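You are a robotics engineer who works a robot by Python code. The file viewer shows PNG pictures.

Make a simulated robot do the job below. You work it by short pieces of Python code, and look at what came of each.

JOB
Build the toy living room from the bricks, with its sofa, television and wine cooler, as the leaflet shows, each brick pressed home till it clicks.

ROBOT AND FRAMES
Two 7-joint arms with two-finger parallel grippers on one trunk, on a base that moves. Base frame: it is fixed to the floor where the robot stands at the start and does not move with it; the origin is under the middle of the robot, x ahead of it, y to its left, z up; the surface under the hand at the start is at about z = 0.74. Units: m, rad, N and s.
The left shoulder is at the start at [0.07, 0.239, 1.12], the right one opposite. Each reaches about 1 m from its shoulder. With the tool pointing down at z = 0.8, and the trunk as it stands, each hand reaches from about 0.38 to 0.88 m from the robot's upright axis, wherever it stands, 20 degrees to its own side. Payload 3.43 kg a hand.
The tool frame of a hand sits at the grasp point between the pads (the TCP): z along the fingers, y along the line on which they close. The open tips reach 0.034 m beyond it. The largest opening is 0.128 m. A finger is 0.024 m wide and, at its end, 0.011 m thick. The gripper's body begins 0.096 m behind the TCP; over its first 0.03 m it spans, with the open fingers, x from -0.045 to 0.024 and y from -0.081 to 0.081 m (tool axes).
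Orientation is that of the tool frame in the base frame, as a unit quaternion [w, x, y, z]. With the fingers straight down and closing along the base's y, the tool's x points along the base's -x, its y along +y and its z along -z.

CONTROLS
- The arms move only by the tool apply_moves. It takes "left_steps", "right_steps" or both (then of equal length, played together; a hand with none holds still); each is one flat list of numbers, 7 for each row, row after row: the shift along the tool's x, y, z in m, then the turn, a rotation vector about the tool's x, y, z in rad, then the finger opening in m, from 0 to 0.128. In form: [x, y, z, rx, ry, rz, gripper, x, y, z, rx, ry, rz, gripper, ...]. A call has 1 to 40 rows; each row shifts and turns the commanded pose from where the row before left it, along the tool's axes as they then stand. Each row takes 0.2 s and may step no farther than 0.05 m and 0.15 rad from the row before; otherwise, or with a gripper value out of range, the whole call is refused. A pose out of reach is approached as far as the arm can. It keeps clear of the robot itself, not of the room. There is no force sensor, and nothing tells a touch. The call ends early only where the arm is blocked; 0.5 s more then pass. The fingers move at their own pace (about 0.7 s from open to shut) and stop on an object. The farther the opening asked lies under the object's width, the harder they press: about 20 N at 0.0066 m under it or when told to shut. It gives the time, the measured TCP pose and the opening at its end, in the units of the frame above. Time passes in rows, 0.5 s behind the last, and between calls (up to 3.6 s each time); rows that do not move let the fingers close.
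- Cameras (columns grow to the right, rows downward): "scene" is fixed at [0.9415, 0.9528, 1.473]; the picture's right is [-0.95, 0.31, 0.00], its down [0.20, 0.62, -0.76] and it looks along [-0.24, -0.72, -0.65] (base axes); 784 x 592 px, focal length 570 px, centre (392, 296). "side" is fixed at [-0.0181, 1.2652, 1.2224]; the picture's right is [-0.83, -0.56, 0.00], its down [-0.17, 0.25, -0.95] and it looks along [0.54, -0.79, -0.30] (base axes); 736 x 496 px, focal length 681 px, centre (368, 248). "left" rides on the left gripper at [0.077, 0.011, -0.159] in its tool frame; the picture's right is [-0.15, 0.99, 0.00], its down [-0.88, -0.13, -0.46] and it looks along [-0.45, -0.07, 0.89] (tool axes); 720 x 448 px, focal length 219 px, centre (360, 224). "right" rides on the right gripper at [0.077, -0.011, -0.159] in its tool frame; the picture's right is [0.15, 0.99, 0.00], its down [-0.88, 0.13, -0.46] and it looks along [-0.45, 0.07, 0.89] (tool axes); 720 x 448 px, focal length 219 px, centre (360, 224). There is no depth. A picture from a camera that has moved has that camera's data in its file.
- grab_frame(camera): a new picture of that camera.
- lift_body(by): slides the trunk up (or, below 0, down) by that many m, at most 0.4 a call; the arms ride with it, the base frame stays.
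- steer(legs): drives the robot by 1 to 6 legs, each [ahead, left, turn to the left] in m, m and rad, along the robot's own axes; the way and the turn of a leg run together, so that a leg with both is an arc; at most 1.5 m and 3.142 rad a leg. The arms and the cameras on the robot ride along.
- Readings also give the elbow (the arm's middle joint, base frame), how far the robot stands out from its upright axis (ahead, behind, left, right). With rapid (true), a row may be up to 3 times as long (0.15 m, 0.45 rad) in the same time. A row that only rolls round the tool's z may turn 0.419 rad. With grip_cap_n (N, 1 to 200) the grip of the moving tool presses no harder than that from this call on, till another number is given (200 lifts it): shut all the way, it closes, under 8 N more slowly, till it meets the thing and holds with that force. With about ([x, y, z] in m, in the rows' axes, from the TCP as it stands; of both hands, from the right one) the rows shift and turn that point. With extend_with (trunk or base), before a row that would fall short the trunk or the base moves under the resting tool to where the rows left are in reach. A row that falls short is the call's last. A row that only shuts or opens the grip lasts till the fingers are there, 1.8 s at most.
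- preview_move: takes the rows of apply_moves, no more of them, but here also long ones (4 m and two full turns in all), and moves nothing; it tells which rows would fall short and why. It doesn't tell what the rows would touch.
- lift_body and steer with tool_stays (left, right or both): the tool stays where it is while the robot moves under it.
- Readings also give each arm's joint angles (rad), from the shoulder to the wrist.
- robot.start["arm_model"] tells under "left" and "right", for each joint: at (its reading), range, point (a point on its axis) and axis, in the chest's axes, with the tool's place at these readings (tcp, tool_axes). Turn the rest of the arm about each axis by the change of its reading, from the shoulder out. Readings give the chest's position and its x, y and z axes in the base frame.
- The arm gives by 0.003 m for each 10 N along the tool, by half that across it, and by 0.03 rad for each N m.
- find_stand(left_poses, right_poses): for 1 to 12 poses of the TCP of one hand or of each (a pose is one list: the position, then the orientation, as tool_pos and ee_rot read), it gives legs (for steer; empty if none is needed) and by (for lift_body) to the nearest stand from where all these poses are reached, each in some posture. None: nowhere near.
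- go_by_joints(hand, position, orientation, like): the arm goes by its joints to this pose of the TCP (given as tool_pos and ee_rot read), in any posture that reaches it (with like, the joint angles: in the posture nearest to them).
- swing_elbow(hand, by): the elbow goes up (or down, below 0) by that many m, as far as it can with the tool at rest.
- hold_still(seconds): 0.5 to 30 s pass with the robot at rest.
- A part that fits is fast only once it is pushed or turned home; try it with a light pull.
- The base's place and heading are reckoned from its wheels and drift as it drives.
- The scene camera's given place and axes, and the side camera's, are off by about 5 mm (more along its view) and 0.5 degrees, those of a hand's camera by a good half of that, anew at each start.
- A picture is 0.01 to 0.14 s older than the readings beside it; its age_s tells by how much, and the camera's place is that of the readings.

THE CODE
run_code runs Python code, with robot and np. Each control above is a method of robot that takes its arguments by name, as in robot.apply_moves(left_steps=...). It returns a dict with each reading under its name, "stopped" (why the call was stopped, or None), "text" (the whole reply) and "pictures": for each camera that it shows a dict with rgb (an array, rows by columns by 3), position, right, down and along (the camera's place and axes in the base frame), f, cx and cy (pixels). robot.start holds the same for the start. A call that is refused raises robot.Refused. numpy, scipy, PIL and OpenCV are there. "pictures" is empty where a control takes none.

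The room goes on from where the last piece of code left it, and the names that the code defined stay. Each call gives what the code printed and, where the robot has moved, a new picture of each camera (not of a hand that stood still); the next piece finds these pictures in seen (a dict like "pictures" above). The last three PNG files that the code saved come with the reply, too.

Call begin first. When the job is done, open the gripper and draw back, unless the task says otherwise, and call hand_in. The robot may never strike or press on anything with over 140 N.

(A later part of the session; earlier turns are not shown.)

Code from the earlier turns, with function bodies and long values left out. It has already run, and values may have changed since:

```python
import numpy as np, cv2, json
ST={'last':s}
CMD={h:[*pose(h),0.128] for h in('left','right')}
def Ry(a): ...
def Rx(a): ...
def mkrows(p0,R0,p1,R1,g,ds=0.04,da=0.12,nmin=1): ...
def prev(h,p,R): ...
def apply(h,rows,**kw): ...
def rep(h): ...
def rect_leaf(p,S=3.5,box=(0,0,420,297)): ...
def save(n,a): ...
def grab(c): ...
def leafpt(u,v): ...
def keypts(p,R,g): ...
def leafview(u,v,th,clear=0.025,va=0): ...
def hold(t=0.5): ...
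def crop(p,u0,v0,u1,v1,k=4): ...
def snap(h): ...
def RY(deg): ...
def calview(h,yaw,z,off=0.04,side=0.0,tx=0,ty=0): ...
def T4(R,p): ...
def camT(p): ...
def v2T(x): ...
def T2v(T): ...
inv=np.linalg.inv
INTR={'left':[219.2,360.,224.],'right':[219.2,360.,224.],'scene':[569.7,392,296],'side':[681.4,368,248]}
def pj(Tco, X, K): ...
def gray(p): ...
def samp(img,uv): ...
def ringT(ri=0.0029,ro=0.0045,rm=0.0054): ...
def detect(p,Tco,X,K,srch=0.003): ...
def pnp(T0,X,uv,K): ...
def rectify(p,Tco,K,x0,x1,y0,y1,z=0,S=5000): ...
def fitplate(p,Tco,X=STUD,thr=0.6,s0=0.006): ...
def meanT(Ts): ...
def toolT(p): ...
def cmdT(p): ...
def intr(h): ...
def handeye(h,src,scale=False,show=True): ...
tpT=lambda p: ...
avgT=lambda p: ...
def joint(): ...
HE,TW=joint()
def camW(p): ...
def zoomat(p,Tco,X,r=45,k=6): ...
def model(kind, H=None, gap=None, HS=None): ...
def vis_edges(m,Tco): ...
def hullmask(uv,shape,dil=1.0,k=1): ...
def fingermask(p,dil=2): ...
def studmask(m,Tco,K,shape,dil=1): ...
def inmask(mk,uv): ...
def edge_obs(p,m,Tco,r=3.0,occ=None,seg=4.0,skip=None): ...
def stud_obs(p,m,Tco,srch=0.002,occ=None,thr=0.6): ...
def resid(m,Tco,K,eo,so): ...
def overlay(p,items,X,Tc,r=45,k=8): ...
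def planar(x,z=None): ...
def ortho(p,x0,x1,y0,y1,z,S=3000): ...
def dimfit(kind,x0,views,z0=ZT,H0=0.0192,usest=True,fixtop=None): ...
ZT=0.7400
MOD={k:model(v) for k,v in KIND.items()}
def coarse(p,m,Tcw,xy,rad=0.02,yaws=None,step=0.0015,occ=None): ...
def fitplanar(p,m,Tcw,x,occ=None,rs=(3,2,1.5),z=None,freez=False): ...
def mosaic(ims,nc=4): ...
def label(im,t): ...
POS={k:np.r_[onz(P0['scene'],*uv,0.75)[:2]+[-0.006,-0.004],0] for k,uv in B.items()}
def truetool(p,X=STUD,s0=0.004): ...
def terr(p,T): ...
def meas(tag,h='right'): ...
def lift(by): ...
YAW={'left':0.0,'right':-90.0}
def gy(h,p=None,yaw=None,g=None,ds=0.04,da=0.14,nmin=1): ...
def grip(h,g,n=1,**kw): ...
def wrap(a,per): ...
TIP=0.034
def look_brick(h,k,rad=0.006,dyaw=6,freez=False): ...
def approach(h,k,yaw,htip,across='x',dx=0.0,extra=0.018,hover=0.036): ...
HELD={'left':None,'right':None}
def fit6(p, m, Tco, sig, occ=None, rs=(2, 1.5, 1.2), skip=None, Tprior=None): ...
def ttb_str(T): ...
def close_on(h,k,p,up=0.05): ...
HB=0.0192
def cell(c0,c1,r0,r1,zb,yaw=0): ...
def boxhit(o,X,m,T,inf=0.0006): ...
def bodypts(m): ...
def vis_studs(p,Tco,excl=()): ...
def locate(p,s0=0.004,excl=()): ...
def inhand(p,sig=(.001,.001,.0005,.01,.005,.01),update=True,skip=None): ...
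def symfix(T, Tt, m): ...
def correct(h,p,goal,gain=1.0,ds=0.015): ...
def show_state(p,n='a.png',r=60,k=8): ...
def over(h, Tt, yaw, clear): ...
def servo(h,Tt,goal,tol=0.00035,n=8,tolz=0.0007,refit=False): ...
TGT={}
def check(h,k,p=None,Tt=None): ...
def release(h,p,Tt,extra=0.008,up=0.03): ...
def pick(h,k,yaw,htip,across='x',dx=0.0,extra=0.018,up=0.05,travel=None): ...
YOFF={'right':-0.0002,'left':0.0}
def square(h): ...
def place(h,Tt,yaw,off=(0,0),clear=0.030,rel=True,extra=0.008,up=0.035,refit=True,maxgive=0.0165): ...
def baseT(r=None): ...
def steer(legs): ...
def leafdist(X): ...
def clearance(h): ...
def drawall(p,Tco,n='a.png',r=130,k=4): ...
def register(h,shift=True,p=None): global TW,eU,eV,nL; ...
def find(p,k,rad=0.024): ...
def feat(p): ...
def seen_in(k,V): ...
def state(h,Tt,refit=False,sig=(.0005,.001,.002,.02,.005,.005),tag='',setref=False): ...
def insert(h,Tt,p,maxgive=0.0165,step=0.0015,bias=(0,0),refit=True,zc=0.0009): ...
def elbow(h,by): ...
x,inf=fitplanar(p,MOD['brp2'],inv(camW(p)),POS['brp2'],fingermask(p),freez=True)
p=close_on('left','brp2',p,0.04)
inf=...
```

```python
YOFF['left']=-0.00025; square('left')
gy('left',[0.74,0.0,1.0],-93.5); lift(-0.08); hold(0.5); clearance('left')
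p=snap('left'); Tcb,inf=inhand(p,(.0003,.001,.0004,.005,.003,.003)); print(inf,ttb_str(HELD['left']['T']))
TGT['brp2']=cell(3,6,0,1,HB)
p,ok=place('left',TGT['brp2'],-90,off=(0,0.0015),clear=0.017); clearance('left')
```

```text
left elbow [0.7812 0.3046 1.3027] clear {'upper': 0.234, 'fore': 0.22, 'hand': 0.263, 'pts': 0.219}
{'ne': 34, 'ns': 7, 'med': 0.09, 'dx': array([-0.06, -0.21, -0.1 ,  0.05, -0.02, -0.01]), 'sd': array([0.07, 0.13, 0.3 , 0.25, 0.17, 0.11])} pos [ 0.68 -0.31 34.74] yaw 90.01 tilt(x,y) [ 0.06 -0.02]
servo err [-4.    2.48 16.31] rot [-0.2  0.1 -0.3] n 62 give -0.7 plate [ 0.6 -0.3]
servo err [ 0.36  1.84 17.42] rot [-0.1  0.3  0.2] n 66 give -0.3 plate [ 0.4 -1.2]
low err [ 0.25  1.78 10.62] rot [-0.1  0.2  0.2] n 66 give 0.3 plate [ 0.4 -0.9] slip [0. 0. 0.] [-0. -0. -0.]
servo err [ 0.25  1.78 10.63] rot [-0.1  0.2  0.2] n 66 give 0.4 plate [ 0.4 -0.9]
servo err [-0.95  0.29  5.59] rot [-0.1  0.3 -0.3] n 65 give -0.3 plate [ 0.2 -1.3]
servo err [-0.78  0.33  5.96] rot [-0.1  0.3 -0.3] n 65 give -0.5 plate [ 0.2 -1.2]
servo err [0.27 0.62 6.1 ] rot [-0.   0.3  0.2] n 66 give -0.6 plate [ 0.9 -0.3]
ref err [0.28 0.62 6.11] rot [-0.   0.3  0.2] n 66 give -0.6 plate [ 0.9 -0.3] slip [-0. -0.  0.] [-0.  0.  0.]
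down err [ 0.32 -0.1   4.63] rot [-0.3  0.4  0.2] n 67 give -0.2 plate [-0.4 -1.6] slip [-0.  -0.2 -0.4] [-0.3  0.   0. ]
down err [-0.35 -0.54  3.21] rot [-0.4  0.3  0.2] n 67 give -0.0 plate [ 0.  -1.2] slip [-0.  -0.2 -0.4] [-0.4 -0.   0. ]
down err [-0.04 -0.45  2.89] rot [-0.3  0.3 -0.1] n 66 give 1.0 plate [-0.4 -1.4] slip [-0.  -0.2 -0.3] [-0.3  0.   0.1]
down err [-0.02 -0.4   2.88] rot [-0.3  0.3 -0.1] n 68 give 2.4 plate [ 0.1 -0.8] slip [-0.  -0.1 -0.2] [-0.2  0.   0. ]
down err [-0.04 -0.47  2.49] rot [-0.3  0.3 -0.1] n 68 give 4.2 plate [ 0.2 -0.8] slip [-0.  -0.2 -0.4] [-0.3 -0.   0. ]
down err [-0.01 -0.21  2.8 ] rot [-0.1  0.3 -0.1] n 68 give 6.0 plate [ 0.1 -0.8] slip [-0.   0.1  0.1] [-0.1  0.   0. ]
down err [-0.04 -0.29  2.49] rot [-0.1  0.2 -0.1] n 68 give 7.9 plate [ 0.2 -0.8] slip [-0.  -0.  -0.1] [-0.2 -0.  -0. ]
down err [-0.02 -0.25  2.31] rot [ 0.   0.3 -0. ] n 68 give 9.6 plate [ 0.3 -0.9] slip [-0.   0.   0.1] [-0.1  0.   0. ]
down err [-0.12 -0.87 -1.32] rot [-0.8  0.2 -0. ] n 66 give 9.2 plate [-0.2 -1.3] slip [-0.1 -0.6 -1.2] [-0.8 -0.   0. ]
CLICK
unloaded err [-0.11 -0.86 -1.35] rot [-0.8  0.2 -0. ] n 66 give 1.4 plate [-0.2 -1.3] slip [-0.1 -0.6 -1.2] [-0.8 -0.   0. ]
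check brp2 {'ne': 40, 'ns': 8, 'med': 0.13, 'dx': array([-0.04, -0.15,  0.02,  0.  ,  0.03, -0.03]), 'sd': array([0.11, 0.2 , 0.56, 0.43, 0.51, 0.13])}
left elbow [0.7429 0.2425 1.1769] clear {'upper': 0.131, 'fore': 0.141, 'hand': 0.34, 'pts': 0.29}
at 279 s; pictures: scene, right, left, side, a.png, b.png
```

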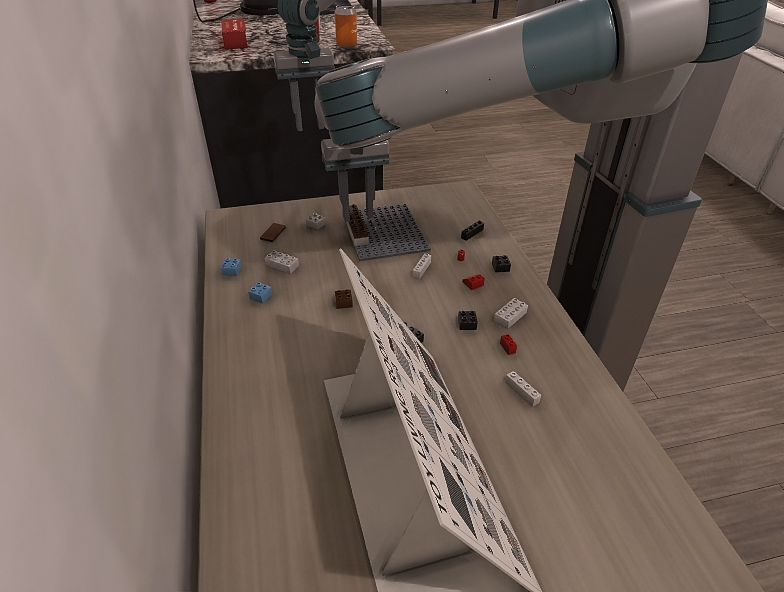

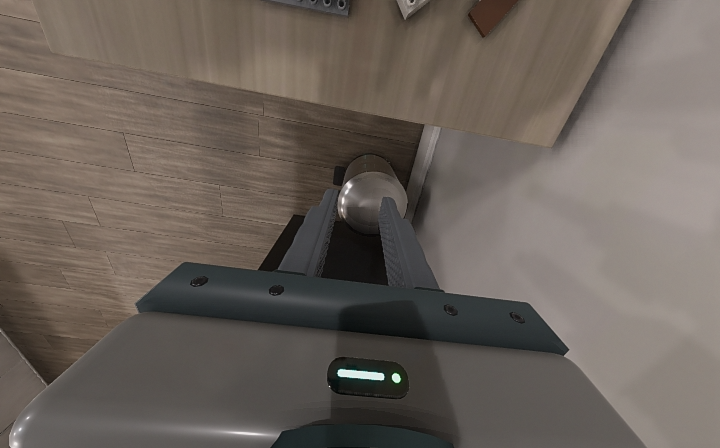

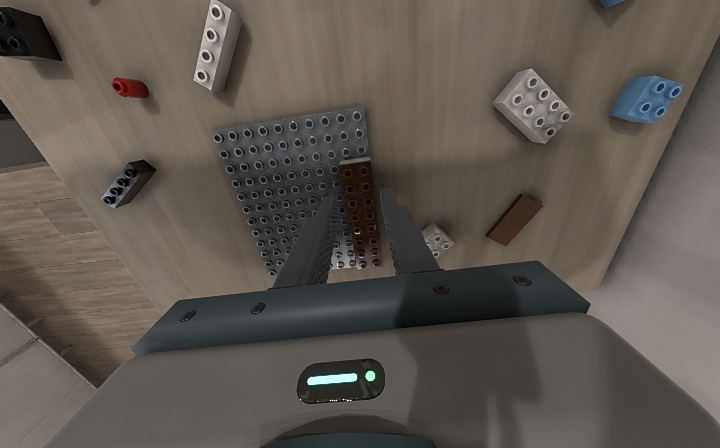

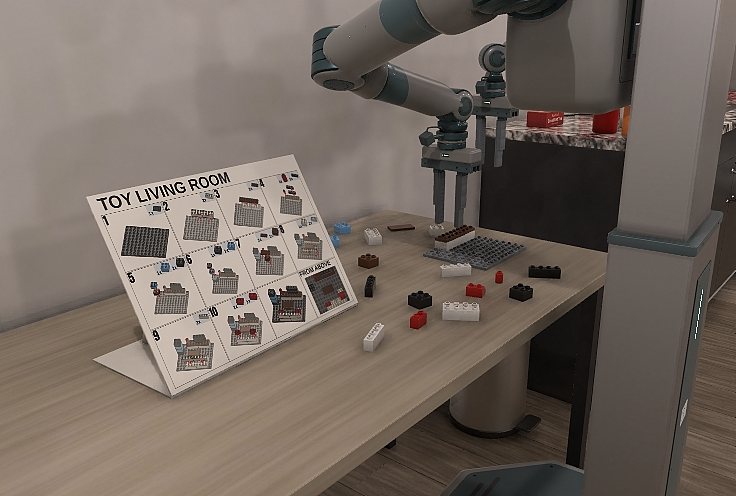

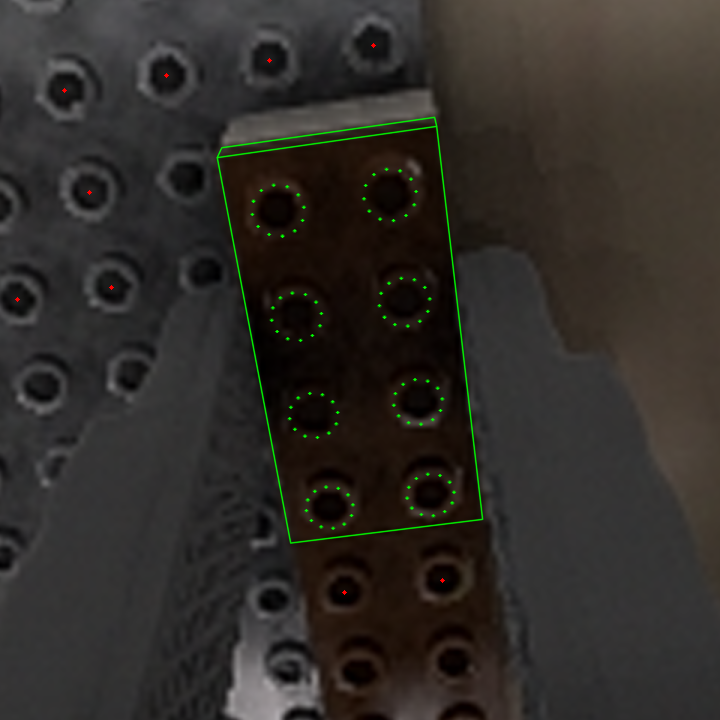

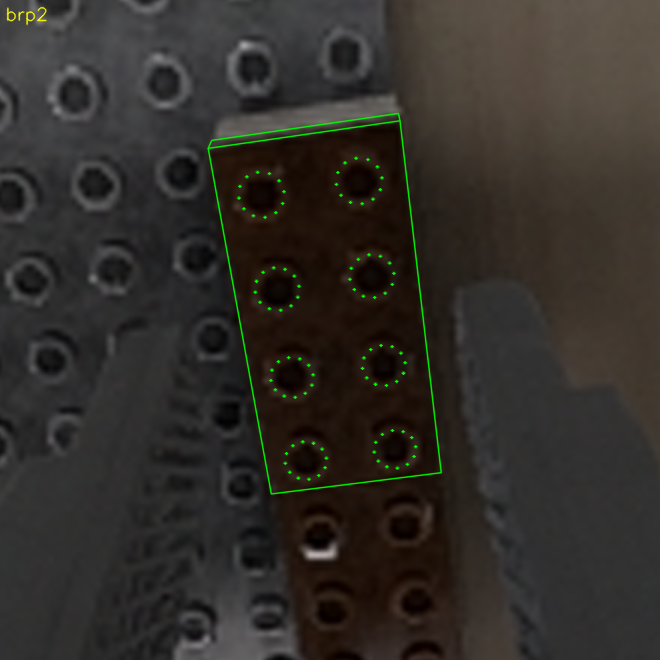

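```python
gy('left',[0.69,-0.04,0.95]); gy('left',[0.74,0.1,1.1],-40); gy('left',[0.72,0.45,1.12],0,0.08); clearance('left')
gy('right',[0.86,-0.36,0.95],-93.5,0.128); hold(0.5)
p=snap('right'); pw=p
save('a.png',crop(p,300,0,620,260,4))
```

```text
left elbow [0.5756 0.7569 1.3437] clear {'upper': 0.353, 'fore': 0.312, 'hand': 0.183, 'pts': 0.117}
at 287 s; pictures: scene, right, left, side, a.png
```

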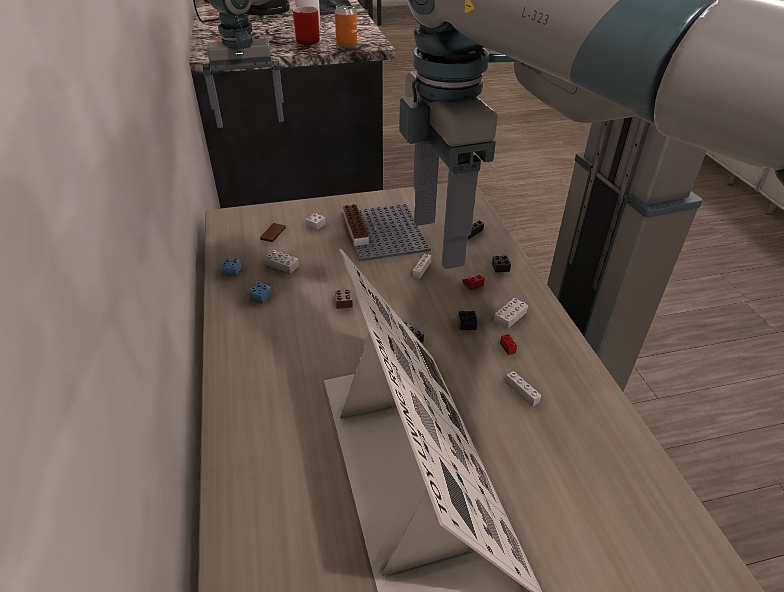

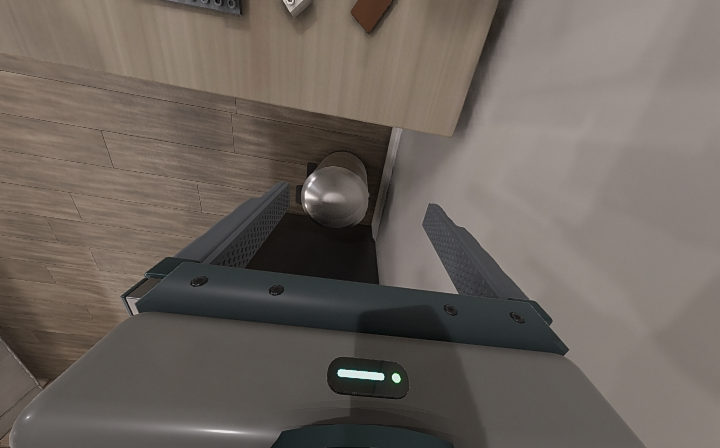

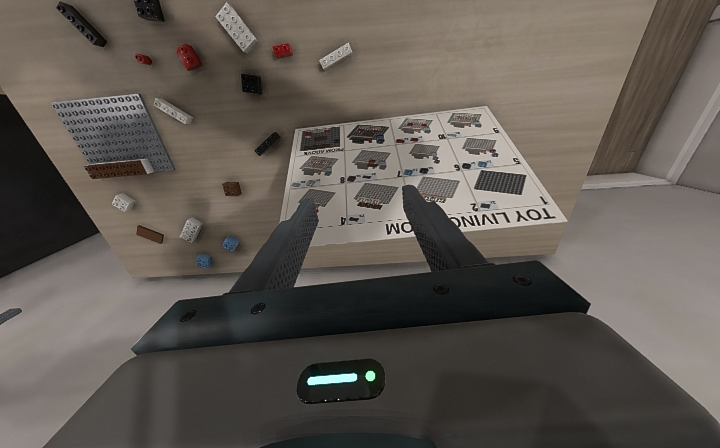

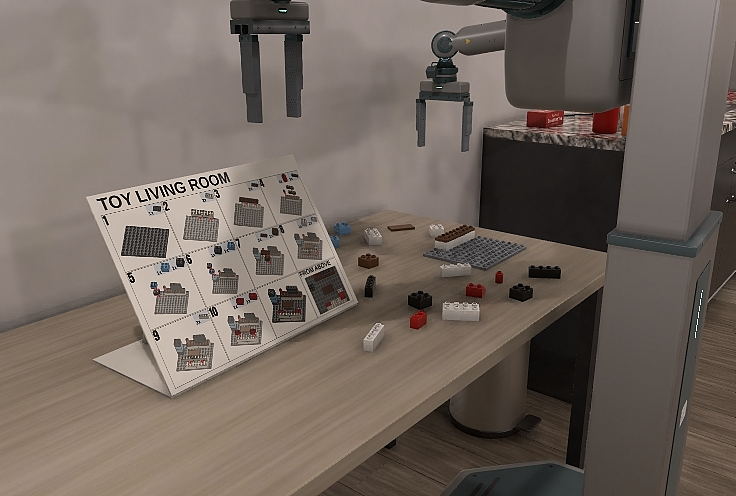

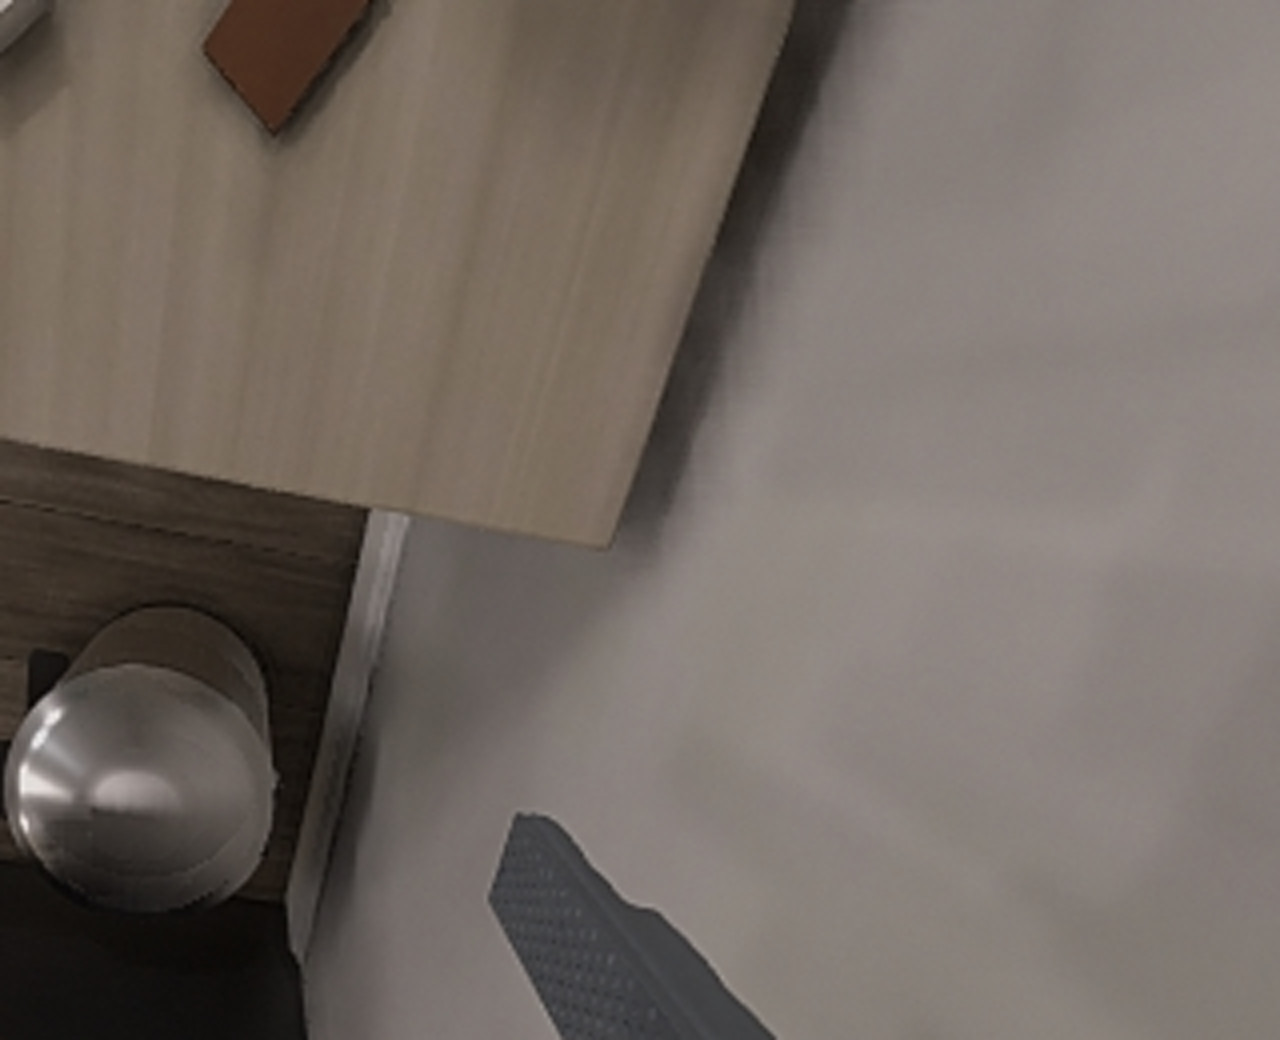

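```python
def onz2(p,u,v,z):
    T=camW(p);K=INTR[p['h']]; d=T[:3,:3]@[(u-K[1])/K[0],(v-K[2])/K[0],1]; return T[:3,3]+d*(z-T[2,3])/d[2]
print(onz2(p,392.3,127.5,0),onz2(p,371.5,224,0),onz2(p,452.3,136.5,0.74),onz2(p,498,0,0.74))
print([onz2(p,402.5,128.5,z) for z in(0.06,0.08,0.1,0.12)])
print({k:np.round(np.r_[v[:2],np.degrees(v[2])],3) for k,v in POS.items()})
```

```text
[ 0.9975 -0.3329  0.    ] [ 0.9597 -0.8414  0.    ] [ 0.9948 -0.303   0.74  ] [ 1.0064 -0.1434  0.74  ]
[array([ 1.0347, -0.33  ,  0.06  ]), array([ 1.0312, -0.3291,  0.08  ]), array([ 1.0277, -0.3282,  0.1   ]), array([ 1.0241, -0.3273,  0.12  ])]
{'tile': array([  0.856,  -0.155, 142.863]), 'w22': array([ 0.757, -0.16 , 38.049]), 'w24a': array([  0.467,  -0.165, 149.578]), 'w24b': array([ 0.857, -0.029, 44.598]), 'bl1': array([ 0.96 , -0.043, 64.993]), 'bl2': array([ 0.913,  0.059, 44.737]), 'br22': array([ 0.762,  0.126, 80.892]), 'brp1': array([  0.814,   0.221, 160.474]), 'brp2': array([  0.962,   0.453, 100.623]), 'w24c': array([  0.67 ,   0.13 , 164.857]), 'w14a': array([  0.581,   0.074, 137.64 ]), 'cyl': array([0.489, 0.063, 0.221]), 'slope': array([  0.498,   0.148, 283.091]), 'k22a': array([ 0.42 ,  0.117, 77.439]), 'k22b': array([ 0.559,  0.257, 73.693]), 'w24d': array([  0.472,   0.263, 118.694]), 'r12': array([0.515, 0.336, 1.547]), 'w14b': array([ 0.539,  0.437, 16.897]), 'k14a': array([ 0.674,  0.25 , 28.787]), 'k14b': array([  0.424,  -0.018, 116.813])}
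at 287 s; pictures: none, as the robot has not moved
```

```python
TILT={'left':0.0,'right':0.0}
def gy(h,p=None,yaw=None,g=None,ds=0.04,da=0.14,nmin=1):
    p0,R0,g0=CMD[h]; p=p0 if p is None else np.array(p,float); g=g0 if g is None else g
    yaw=YAW[h] if yaw is None else yaw
    n=int(np.ceil(abs(yaw-YAW[h])/150-1e-9)) or 1; rows=[];pa,Ra=p0,R0
    for i in range(1,n+1):
        pb=p0+(p-p0)*i/n; Rb=RY(YAW[h]+(yaw-YAW[h])*i/n)@Ry(np.radians(TILT[h])); rows+=mkrows(pa,Ra,pb,Rb,g,ds,da,nmin); pa,Ra=pb,Rb
    YAW[h]=yaw
    return apply(h,rows)
def putdown(h,xy,yaw,up=0.05,extra=0.014):
    k=HELD[h]['k']; R=RY(yaw)@Ry(np.radians(TILT[h])); pt=np.r_[xy,ZT]-R@HELD[h]['T'][:3,3]
    gy(h,np.r_[pt[:2],CMD[h][0][2]],yaw,ds=0.03); gy(h,pt+[0,0,0.006],ds=0.015); p=snap(h)
    zb=(avgT(p)@HELD[h]['T'])[2,3]; gy(h,CMD[h][0]+[0,0,ZT-zb-0.0007],ds=0.003); p=snap(h); Tb=avgT(p)@HELD[h]['T']; print('bottom',Tb[:3,3])
    POS[k]=np.r_[Tb[:2,3],np.arctan2(Tb[1,0],Tb[0,0])]
    grip(h,p['g']+extra); hold(0.5); HELD[h]=None; gy(h,CMD[h][0]+[0,0,up],ds=0.015)
    p=look_brick(h,k); print(k,POS[k][:2],np.degrees(POS[k][2]),p['inf']); save('b.png',p['ov'])
gy('right',[0.86,-0.1,0.9],-25,0.05)
TILT['right']=-15; gy('right',[0.93,-0.04,0.83])
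p=approach('right','bl1',-25,0.009,'x'); rep('right')
```

```text
bl1 it 0 d [-4.   2.7 -0.1] dyaw 0.73 {'ne': 31, 'ns': 4, 'med': 0.14}
bl1 it 1 d [ -0.4  -0.4 -25.2] dyaw 0.21 {'ne': 32, 'ns': 4, 'med': 0.12}
bl1 it 2 d [ 0.   1.2 -1.2] dyaw -0.32 {'ne': 34, 'ns': 4, 'med': 0.08}
bl1 it 3 d [-0.   0.6 -0.9] dyaw -0.1 {'ne': 34, 'ns': 4, 'med': 0.08}
bl1 it 4 d [-0.  -0.2 -0.1] dyaw 0.21 {'ne': 34, 'ns': 4, 'med': 0.1}
right pos [ 0.9512 -0.0387  0.782 ] err mm [-3.9  0.2 -1. ] rot err deg [-0.25  0.12 -0.01] grip 0.0503
at 295 s; pictures: scene, right, side, a.png
```

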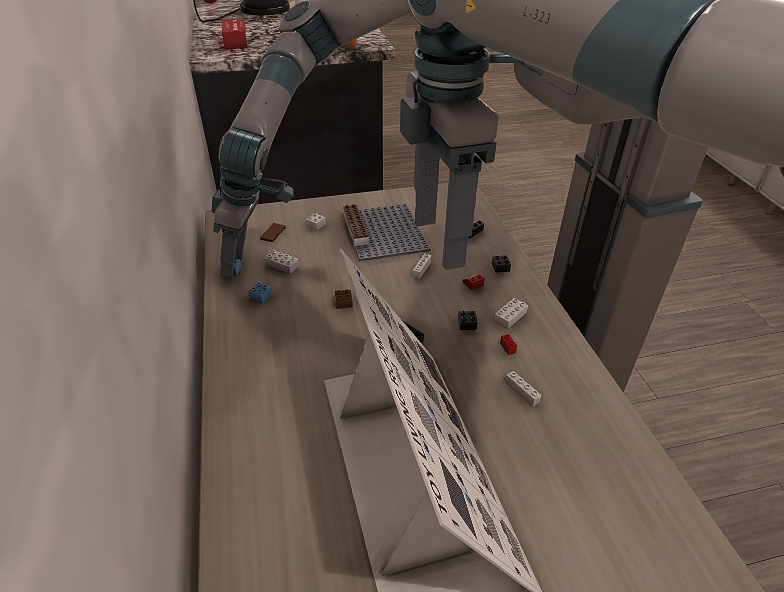

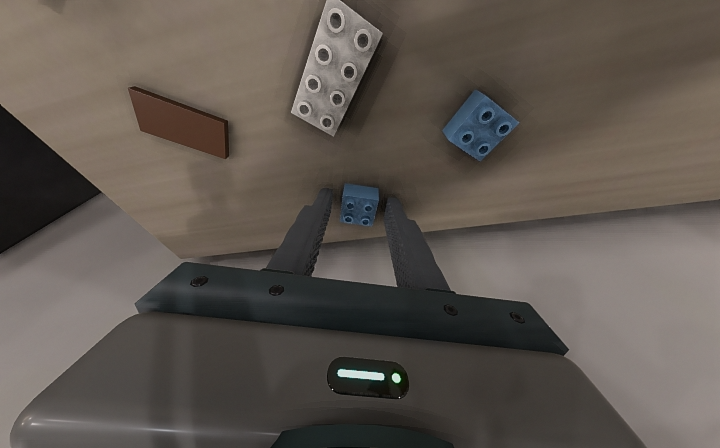

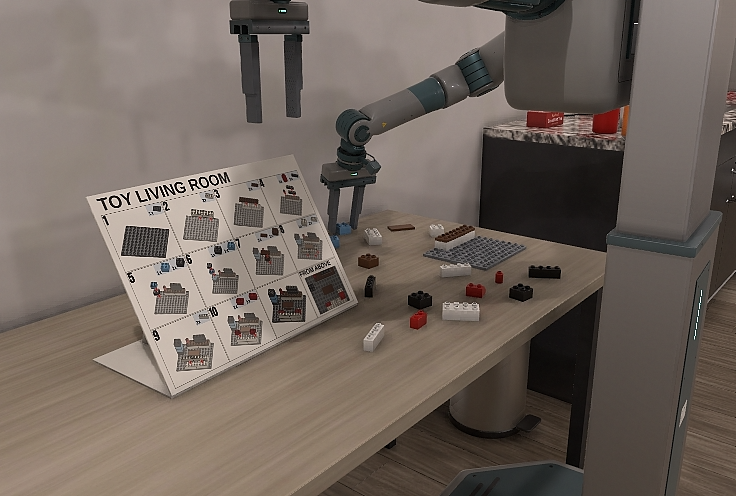

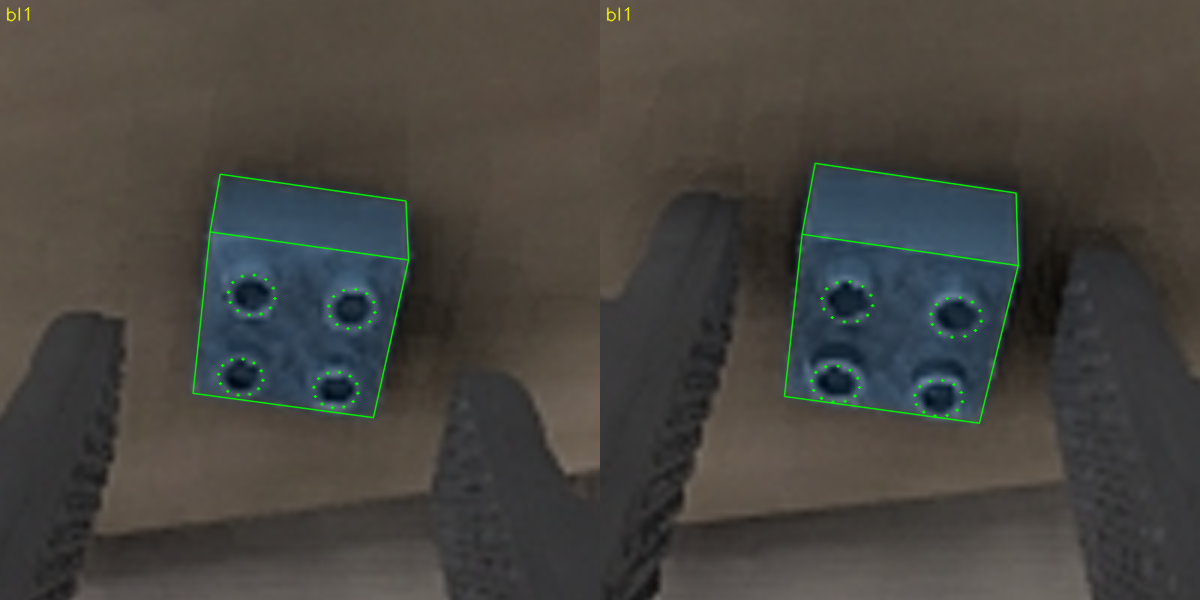

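```python
p=close_on('right','bl1',p,0.05); square('right')
putdown('right',[0.765,0.015],-10)
TILT['right']=0; gy('right',CMD['right'][0]+[0,0,0.005])
p=pick('right','bl2',-45.3,0.008,travel=0.835); square('right')
putdown('right',[0.67,0.11],-80); clearance('right')
```

```text
before pos [ 2.25 -0.18 42.8 ] yaw 89.86 tilt(x,y) [-14.73  -0.23]
grip 0.0308
bottom [0.7613 0.0151 0.7401]
bl1 [0.7617 0.0157] 79.22887953949035 {'ne': 32, 'ns': 4, 'med': 0.11}
bl2 it 0 d [ 4.5 -1.6 -0.4] dyaw 0.12 {'ne': 33, 'ns': 4, 'med': 0.11}
bl2 it 1 d [  0.3   0.6 -25.3] dyaw -0.11 {'ne': 35, 'ns': 4, 'med': 0.09}
bl2 it 2 d [-0.4  0.8 -2.4] dyaw -0.23 {'ne': 37, 'ns': 4, 'med': 0.09}
bl2 it 3 d [ 0.3 -0.4 -1.3] dyaw -0.19 {'ne': 35, 'ns': 4, 'med': 0.1}
bl2 it 4 d [0.7 0.4 0.1] dyaw 0.47 {'ne': 35, 'ns': 4, 'med': 0.13}
before pos [-0.24  0.78 41.87] yaw 89.53 tilt(x,y) [-0.08 -0.09]
grip 0.0305
{'ne': 22, 'ns': 4, 'med': 0.1, 'dx': array([-0.94,  0.46, -0.04, -0.05, -0.1 , -0.55]), 'sd': array([0.17, 0.21, 0.44, 0.42, 0.28, 0.4 ])} pos [ 0.2  -0.16 41.92] yaw 90.07 tilt(x,y) [-0.03 -0.19]
bottom [0.6674 0.109  0.7397]
bl2 [0.6672 0.1089] 9.563499898945338 {'ne': 31, 'ns': 4, 'med': 0.06}
right elbow [ 0.683  -0.2292  1.0517] clear {'upper': 0.488, 'fore': 0.197, 'hand': 0.166, 'pts': 0.122}
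at 321 s; pictures: scene, right, side, a.png, b.png
```

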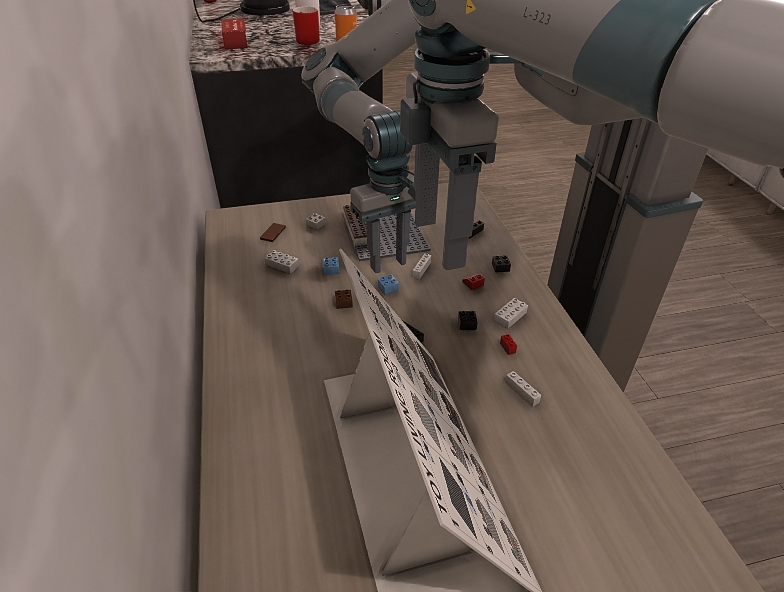

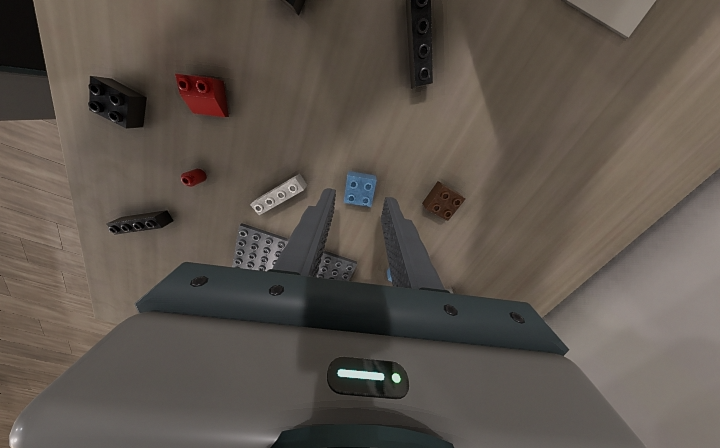

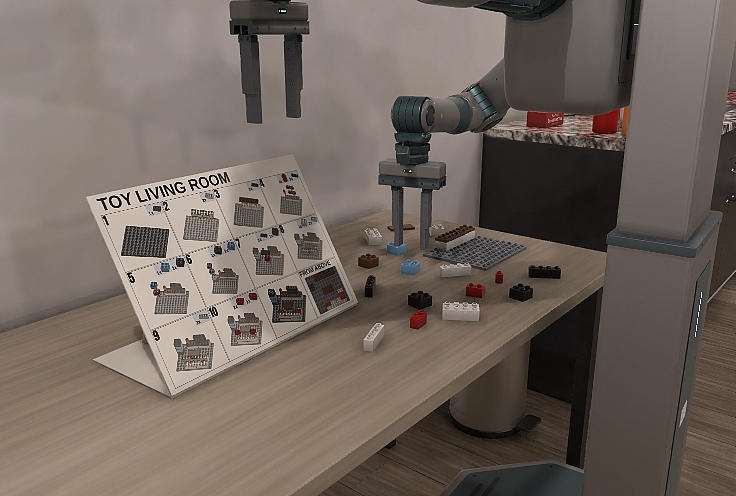

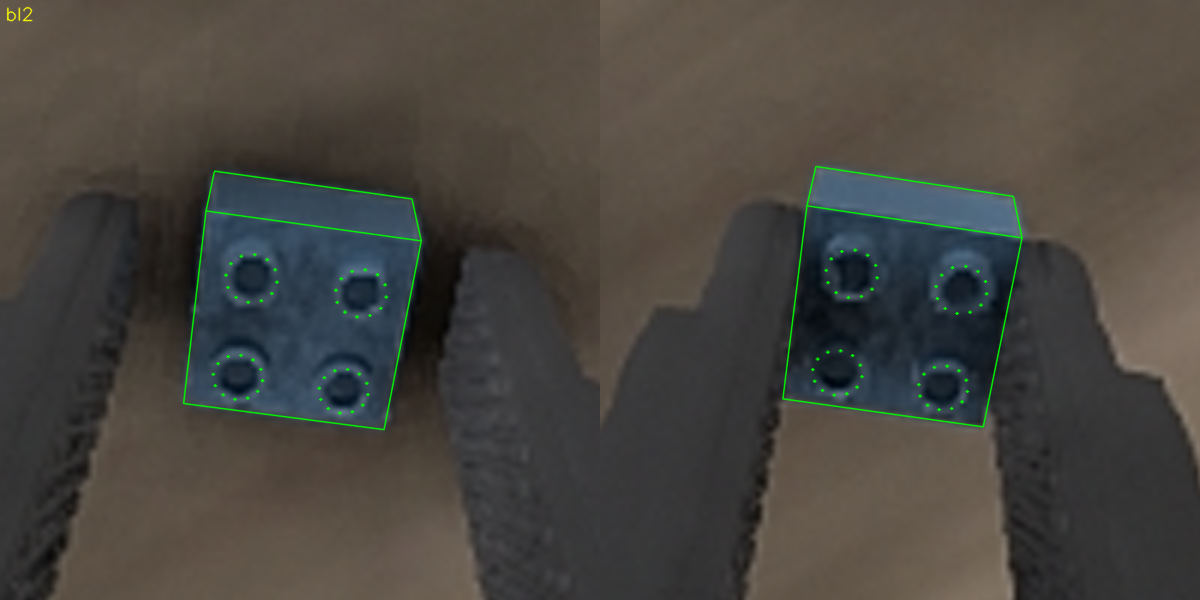

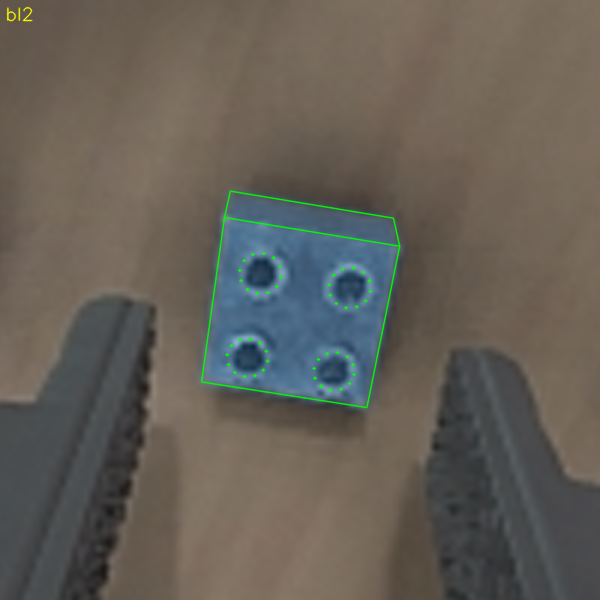

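```python
def keypts(p,R,g):
    pts=[[sx*0.012,sy*(g/2+t),z] for sx in(-1,1) for sy in(-1,1) for t,z in((0.011,0.034),(0.018,-0.01),(0.018,-0.05))]
    pts+=[[x,y,z] for x in(-0.045,-0.01,0.024) for y in np.linspace(-0.081,0.081,7) for z in(-0.096,-0.126,-0.16)]+[[0.105,y,z] for y in(-0.04,0,0.04) for z in(-0.15,-0.19)]
    return p+np.array(pts)@R.T
def toolclear(tip,yaw,tilt,g):
    R=RY(yaw)@Ry(np.radians(tilt)); return leafdist(keypts(np.array(tip)-R[:,2]*TIP,R,g)).min()
for t in(0,15,20,25): print(t,[round(toolclear([0.674,0.25,z],-61.2,t,0.034),3) for z in(0.749,0.776,0.8)])
TILT['right']=22; gy('right',[0.68,0.17,0.83],-61.2,0.034); hold(0.5); clearance('right')
p=look_brick('right','k14a',0.008); print(POS['k14a'],p['inf']); save('a.png',p['ov'])
```

```text
0 [np.float64(0.004), np.float64(0.013), np.float64(0.025)]
15 [np.float64(0.037), np.float64(0.033), np.float64(0.035)]
20 [np.float64(0.048), np.float64(0.044), np.float64(0.042)]
25 [np.float64(0.053), np.float64(0.046), np.float64(0.043)]
right elbow [ 0.669  -0.2471  1.0545] clear {'upper': 0.506, 'fore': 0.184, 'hand': 0.13, 'pts': 0.113}
[0.6738 0.2494 0.5073] {'ne': 43, 'ns': 3, 'med': 0.06}
at 323 s; pictures: scene, right, side, a.png
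```

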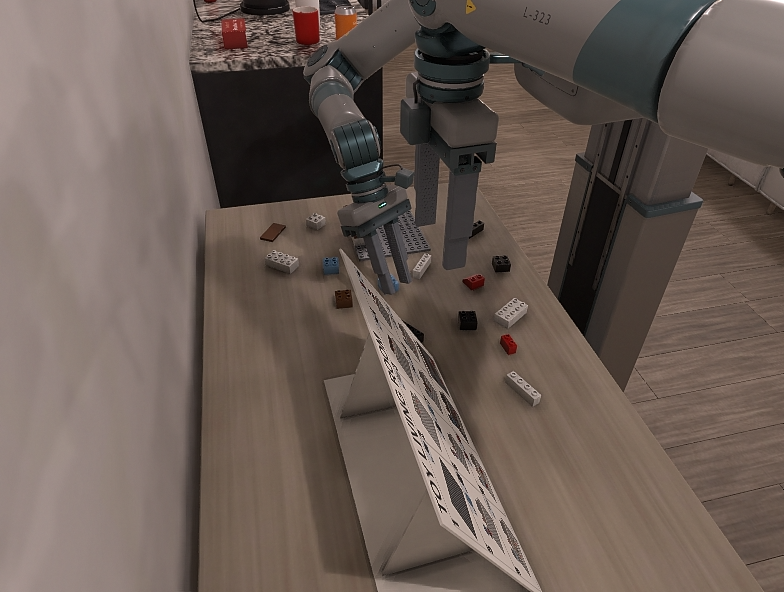

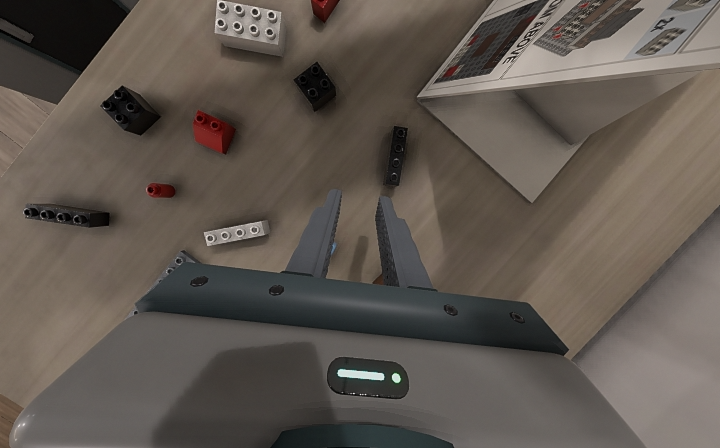

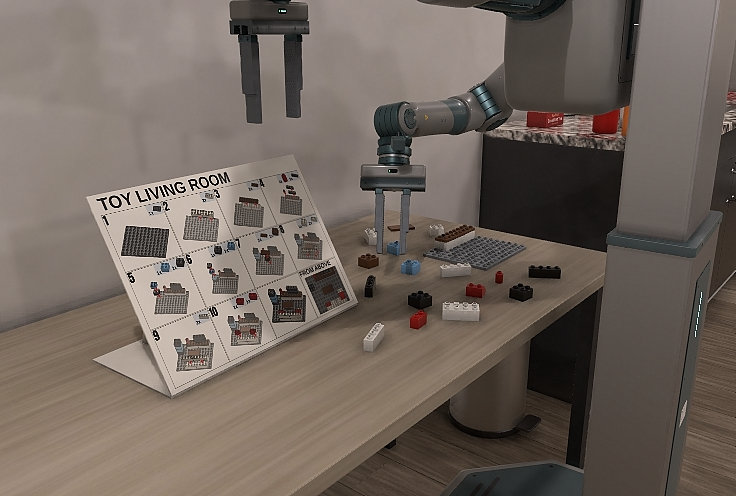

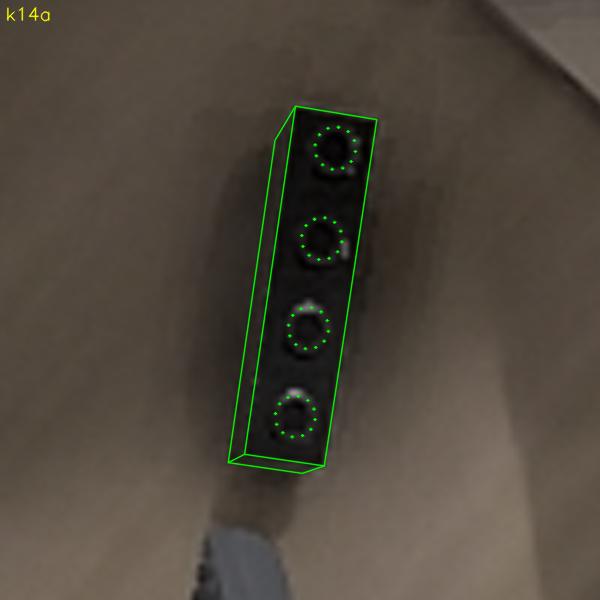

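```python
def approach(h,k,yaw,htip,across='x',dx=0.0,extra=0.018,hover=0.036):
    m=MOD[k]; w=2*(m['a'] if across=='x' else m['b']); ims=[]
    R=RY(yaw)@Ry(np.radians(TILT[h]))
    gy(h,np.r_[POS[k][:2]-RY(yaw)[:2,0]*dx,ZT+hover]-R[:,2]*TIP,yaw,w+extra,ds=0.025); hold(0.5)
    zs=[hover,htip+0.002,htip,htip,htip,htip]
    for it,zt in enumerate(zs):
        p=look_brick(h,k,0.008 if it==0 else 0.003); Tt=avgT(p)
        ty=np.degrees(np.arctan2(-Tt[0,1],Tt[1,1])); by=np.degrees(POS[k][2])+(90 if across=='x' else 0)
        dyaw=0 if m['t']=='round' else wrap(by-ty,180)
        d=np.r_[POS[k][:2]-RY(ty+dyaw)[:2,0]*dx,ZT+zt]-(Tt[:3,3]+Tt[:3,2]*TIP)
        print(k,'it',it,'d',np.round(d*1000,1),'dyaw',round(dyaw,2),p['inf'])
        if it==0: ims.append(p['ov'])
        if it>=2 and np.linalg.norm(d[:2])<0.0008 and abs(d[2])<0.0008 and abs(dyaw)<0.7: break
        if it==len(zs)-1: break
        assert np.linalg.norm(d[:2])<(0.015 if it==0 else 0.005) and abs(dyaw)<10
        gy(h,CMD[h][0]+d*(1 if it<2 else 0.8),YAW[h]+dyaw*(1 if it<1 else 0.6),ds=0.015)
    ims.append(p['ov']); save('a.png',np.hstack(ims)); return p
p=approach('right','k14a',-61,0.009); clearance('right')
p=close_on('right','k14a',p,0.035); square('right')
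gy('right',[0.71,0.12,0.84],ds=0.025)
putdown('right',[0.768,-0.075],-93.5,up=0.035)
```

```text
k14a it 0 d [3.5 0.3 1.1] dyaw 0.35 {'ne': 30, 'ns': 3, 'med': 0.16}
k14a it 1 d [  0.8   0.1 -25.4] dyaw -0.32 {'ne': 30, 'ns': 3, 'med': 0.16}
k14a it 2 d [ 0.3 -0.2 -3.6] dyaw -0.29 {'ne': 32, 'ns': 2, 'med': 0.11}
k14a it 3 d [-0.4 -1.   0.4] dyaw 0.16 {'ne': 39, 'ns': 3, 'med': 0.09}
k14a it 4 d [-0.4  0.1  1.6] dyaw 0.27 {'ne': 34, 'ns': 2, 'med': 0.11}
k14a it 5 d [ 0.1  0.1 -0.3] dyaw -0.21 {'ne': 33, 'ns': 1, 'med': 0.12}
right elbow [ 0.6759 -0.175   1.0252] clear {'upper': 0.437, 'fore': 0.11, 'hand': 0.057, 'pts': 0.053}
before pos [-3.41  0.23 42.67] yaw 90.11 tilt(x,y) [21.32 -0.24]
grip 0.0149
bottom [ 0.7652 -0.0749  0.742 ]
k14a [ 0.7649 -0.0746] -3.460493456091553 {'ne': 34, 'ns': 3, 'med': 0.06}
at 340 s; pictures: scene, right, side, a.png, b.png
```

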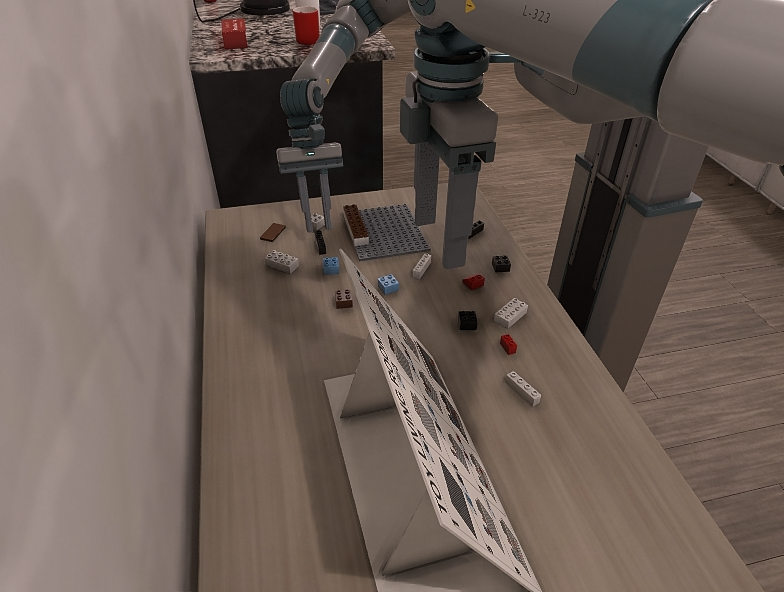

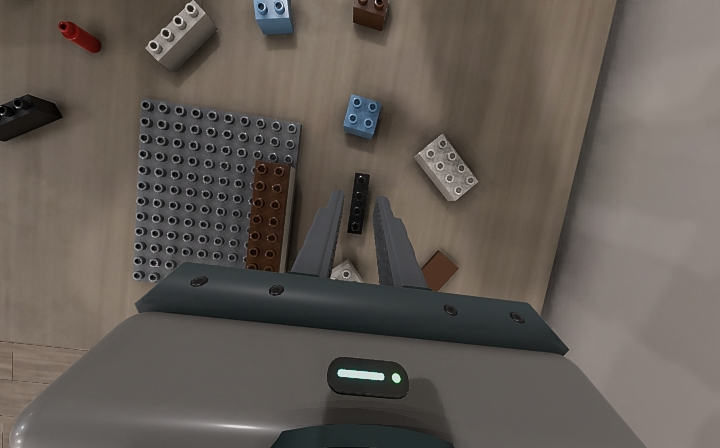

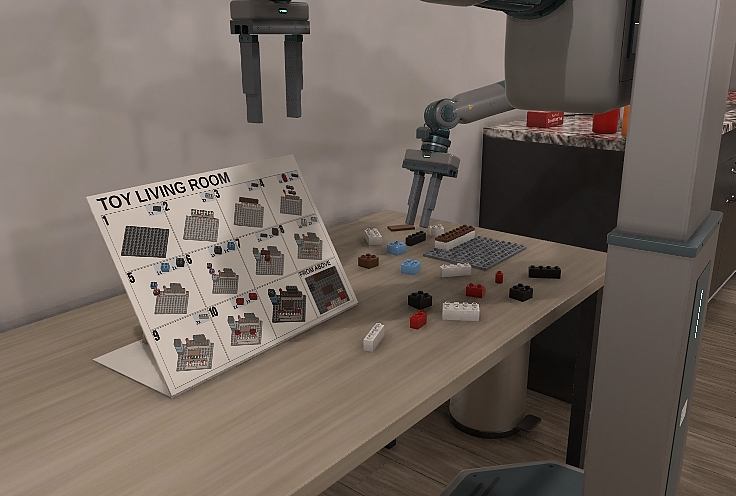

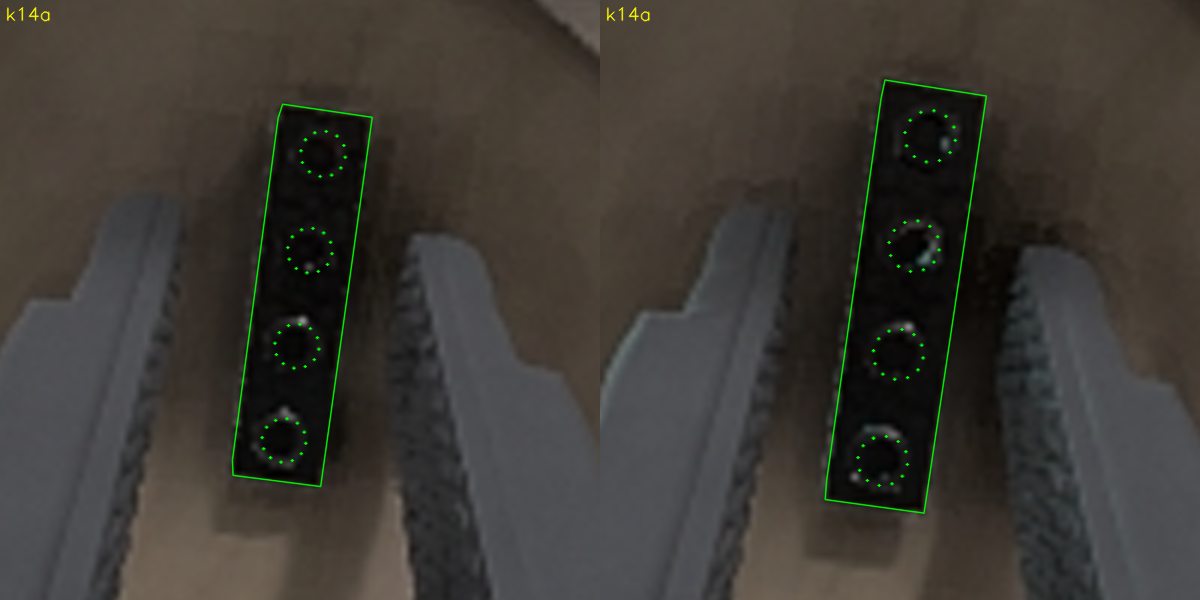

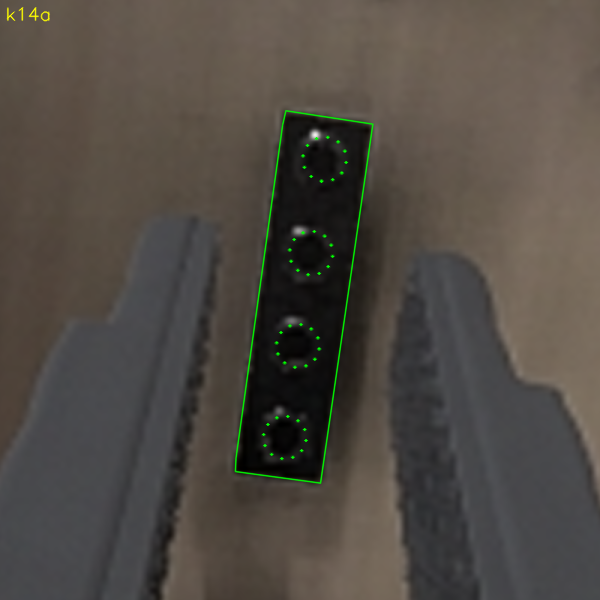

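```python
TILT['right']=0; gy('right',[0.8,-0.05,0.92],-93.5,0.1)
steer([[-0.19,0,0]]); steer([[0,-0.11,0]])
lift(-0.08)
gy('right',[0.66,-0.14,0.86],-93.5); hold(0.5); rep('right')
p=register('right'); print(ST['last']['text'])
```

```text
left pos [0.5279 0.454  1.122 ] err mm [0.5 4.  2. ] rot err deg [ 0.34  0.12 -0.23] grip 0.0801
right pos [ 0.6119 -0.05    0.9205] err mm [ 1.5 -0.4  0.5] rot err deg [-0.    0.   -0.08] grip 0.0997
None [0.1024, 0.146, 0.01]
left pos [0.5276 0.3453 1.1218] err mm [-6.   5.9  1.8] rot err deg [0.23 0.   0.17] grip 0.0801
right pos [ 0.6119 -0.1573  0.9204] err mm [-2.2  3.2  0.4] rot err deg [-0.    0.    0.28] grip 0.0997
None [0.1071, 0.0376, 0.005]
right pos [ 0.6568 -0.1369  0.8616] err mm [-3.2  3.1  1.6] rot err deg [-0.    0.    0.34] grip 0.0997
plate moved in odometry frame by [-0.1  0.1  0. ] 0.41010384104843495 z 0.7506646399358212 tilt [-0.1099 -0.1957] 109 0.10067031479946913
t: 348.3
left_tool_pos: [0.5275, 0.3452, 1.0432]
left_ee_rot: [0.0, -0.002, 1.0, 0.003]
left_gripper_width: 0.0801
left_joint angles: [1.758, 1.117, -1.607, 2.367, 1.717, -1.607, 1.243]
left_elbow: [0.3857, 0.6539, 1.2651]
right_tool_pos: [0.6568, -0.1369, 0.8616]
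right_ee_rot: [0.0, 0.726, 0.687, 0.0]
right_gripper_width: 0.0997
right_joint angles: [1.141, 0.679, -1.337, 1.93, -1.899, 1.642, -0.305]
right_elbow: [0.507, -0.4425, 1.0861]
trunk travel left (down, up): [-0.707, 0.233]
robot x, y, heading: [0.1071, 0.0376, 0.005]
stands out: [0.617, 0.299, 0.679, 0.558]
chest position: [0.1105, 0.0386, 1.2257]
chest axes: [[0.9999, 0.0107, -0.0036], [-0.0107, 0.9999, -0.0006], [0.0036, 0.0006, 1.0]]
at 348 s; pictures: scene, right, left, side, a.png
```

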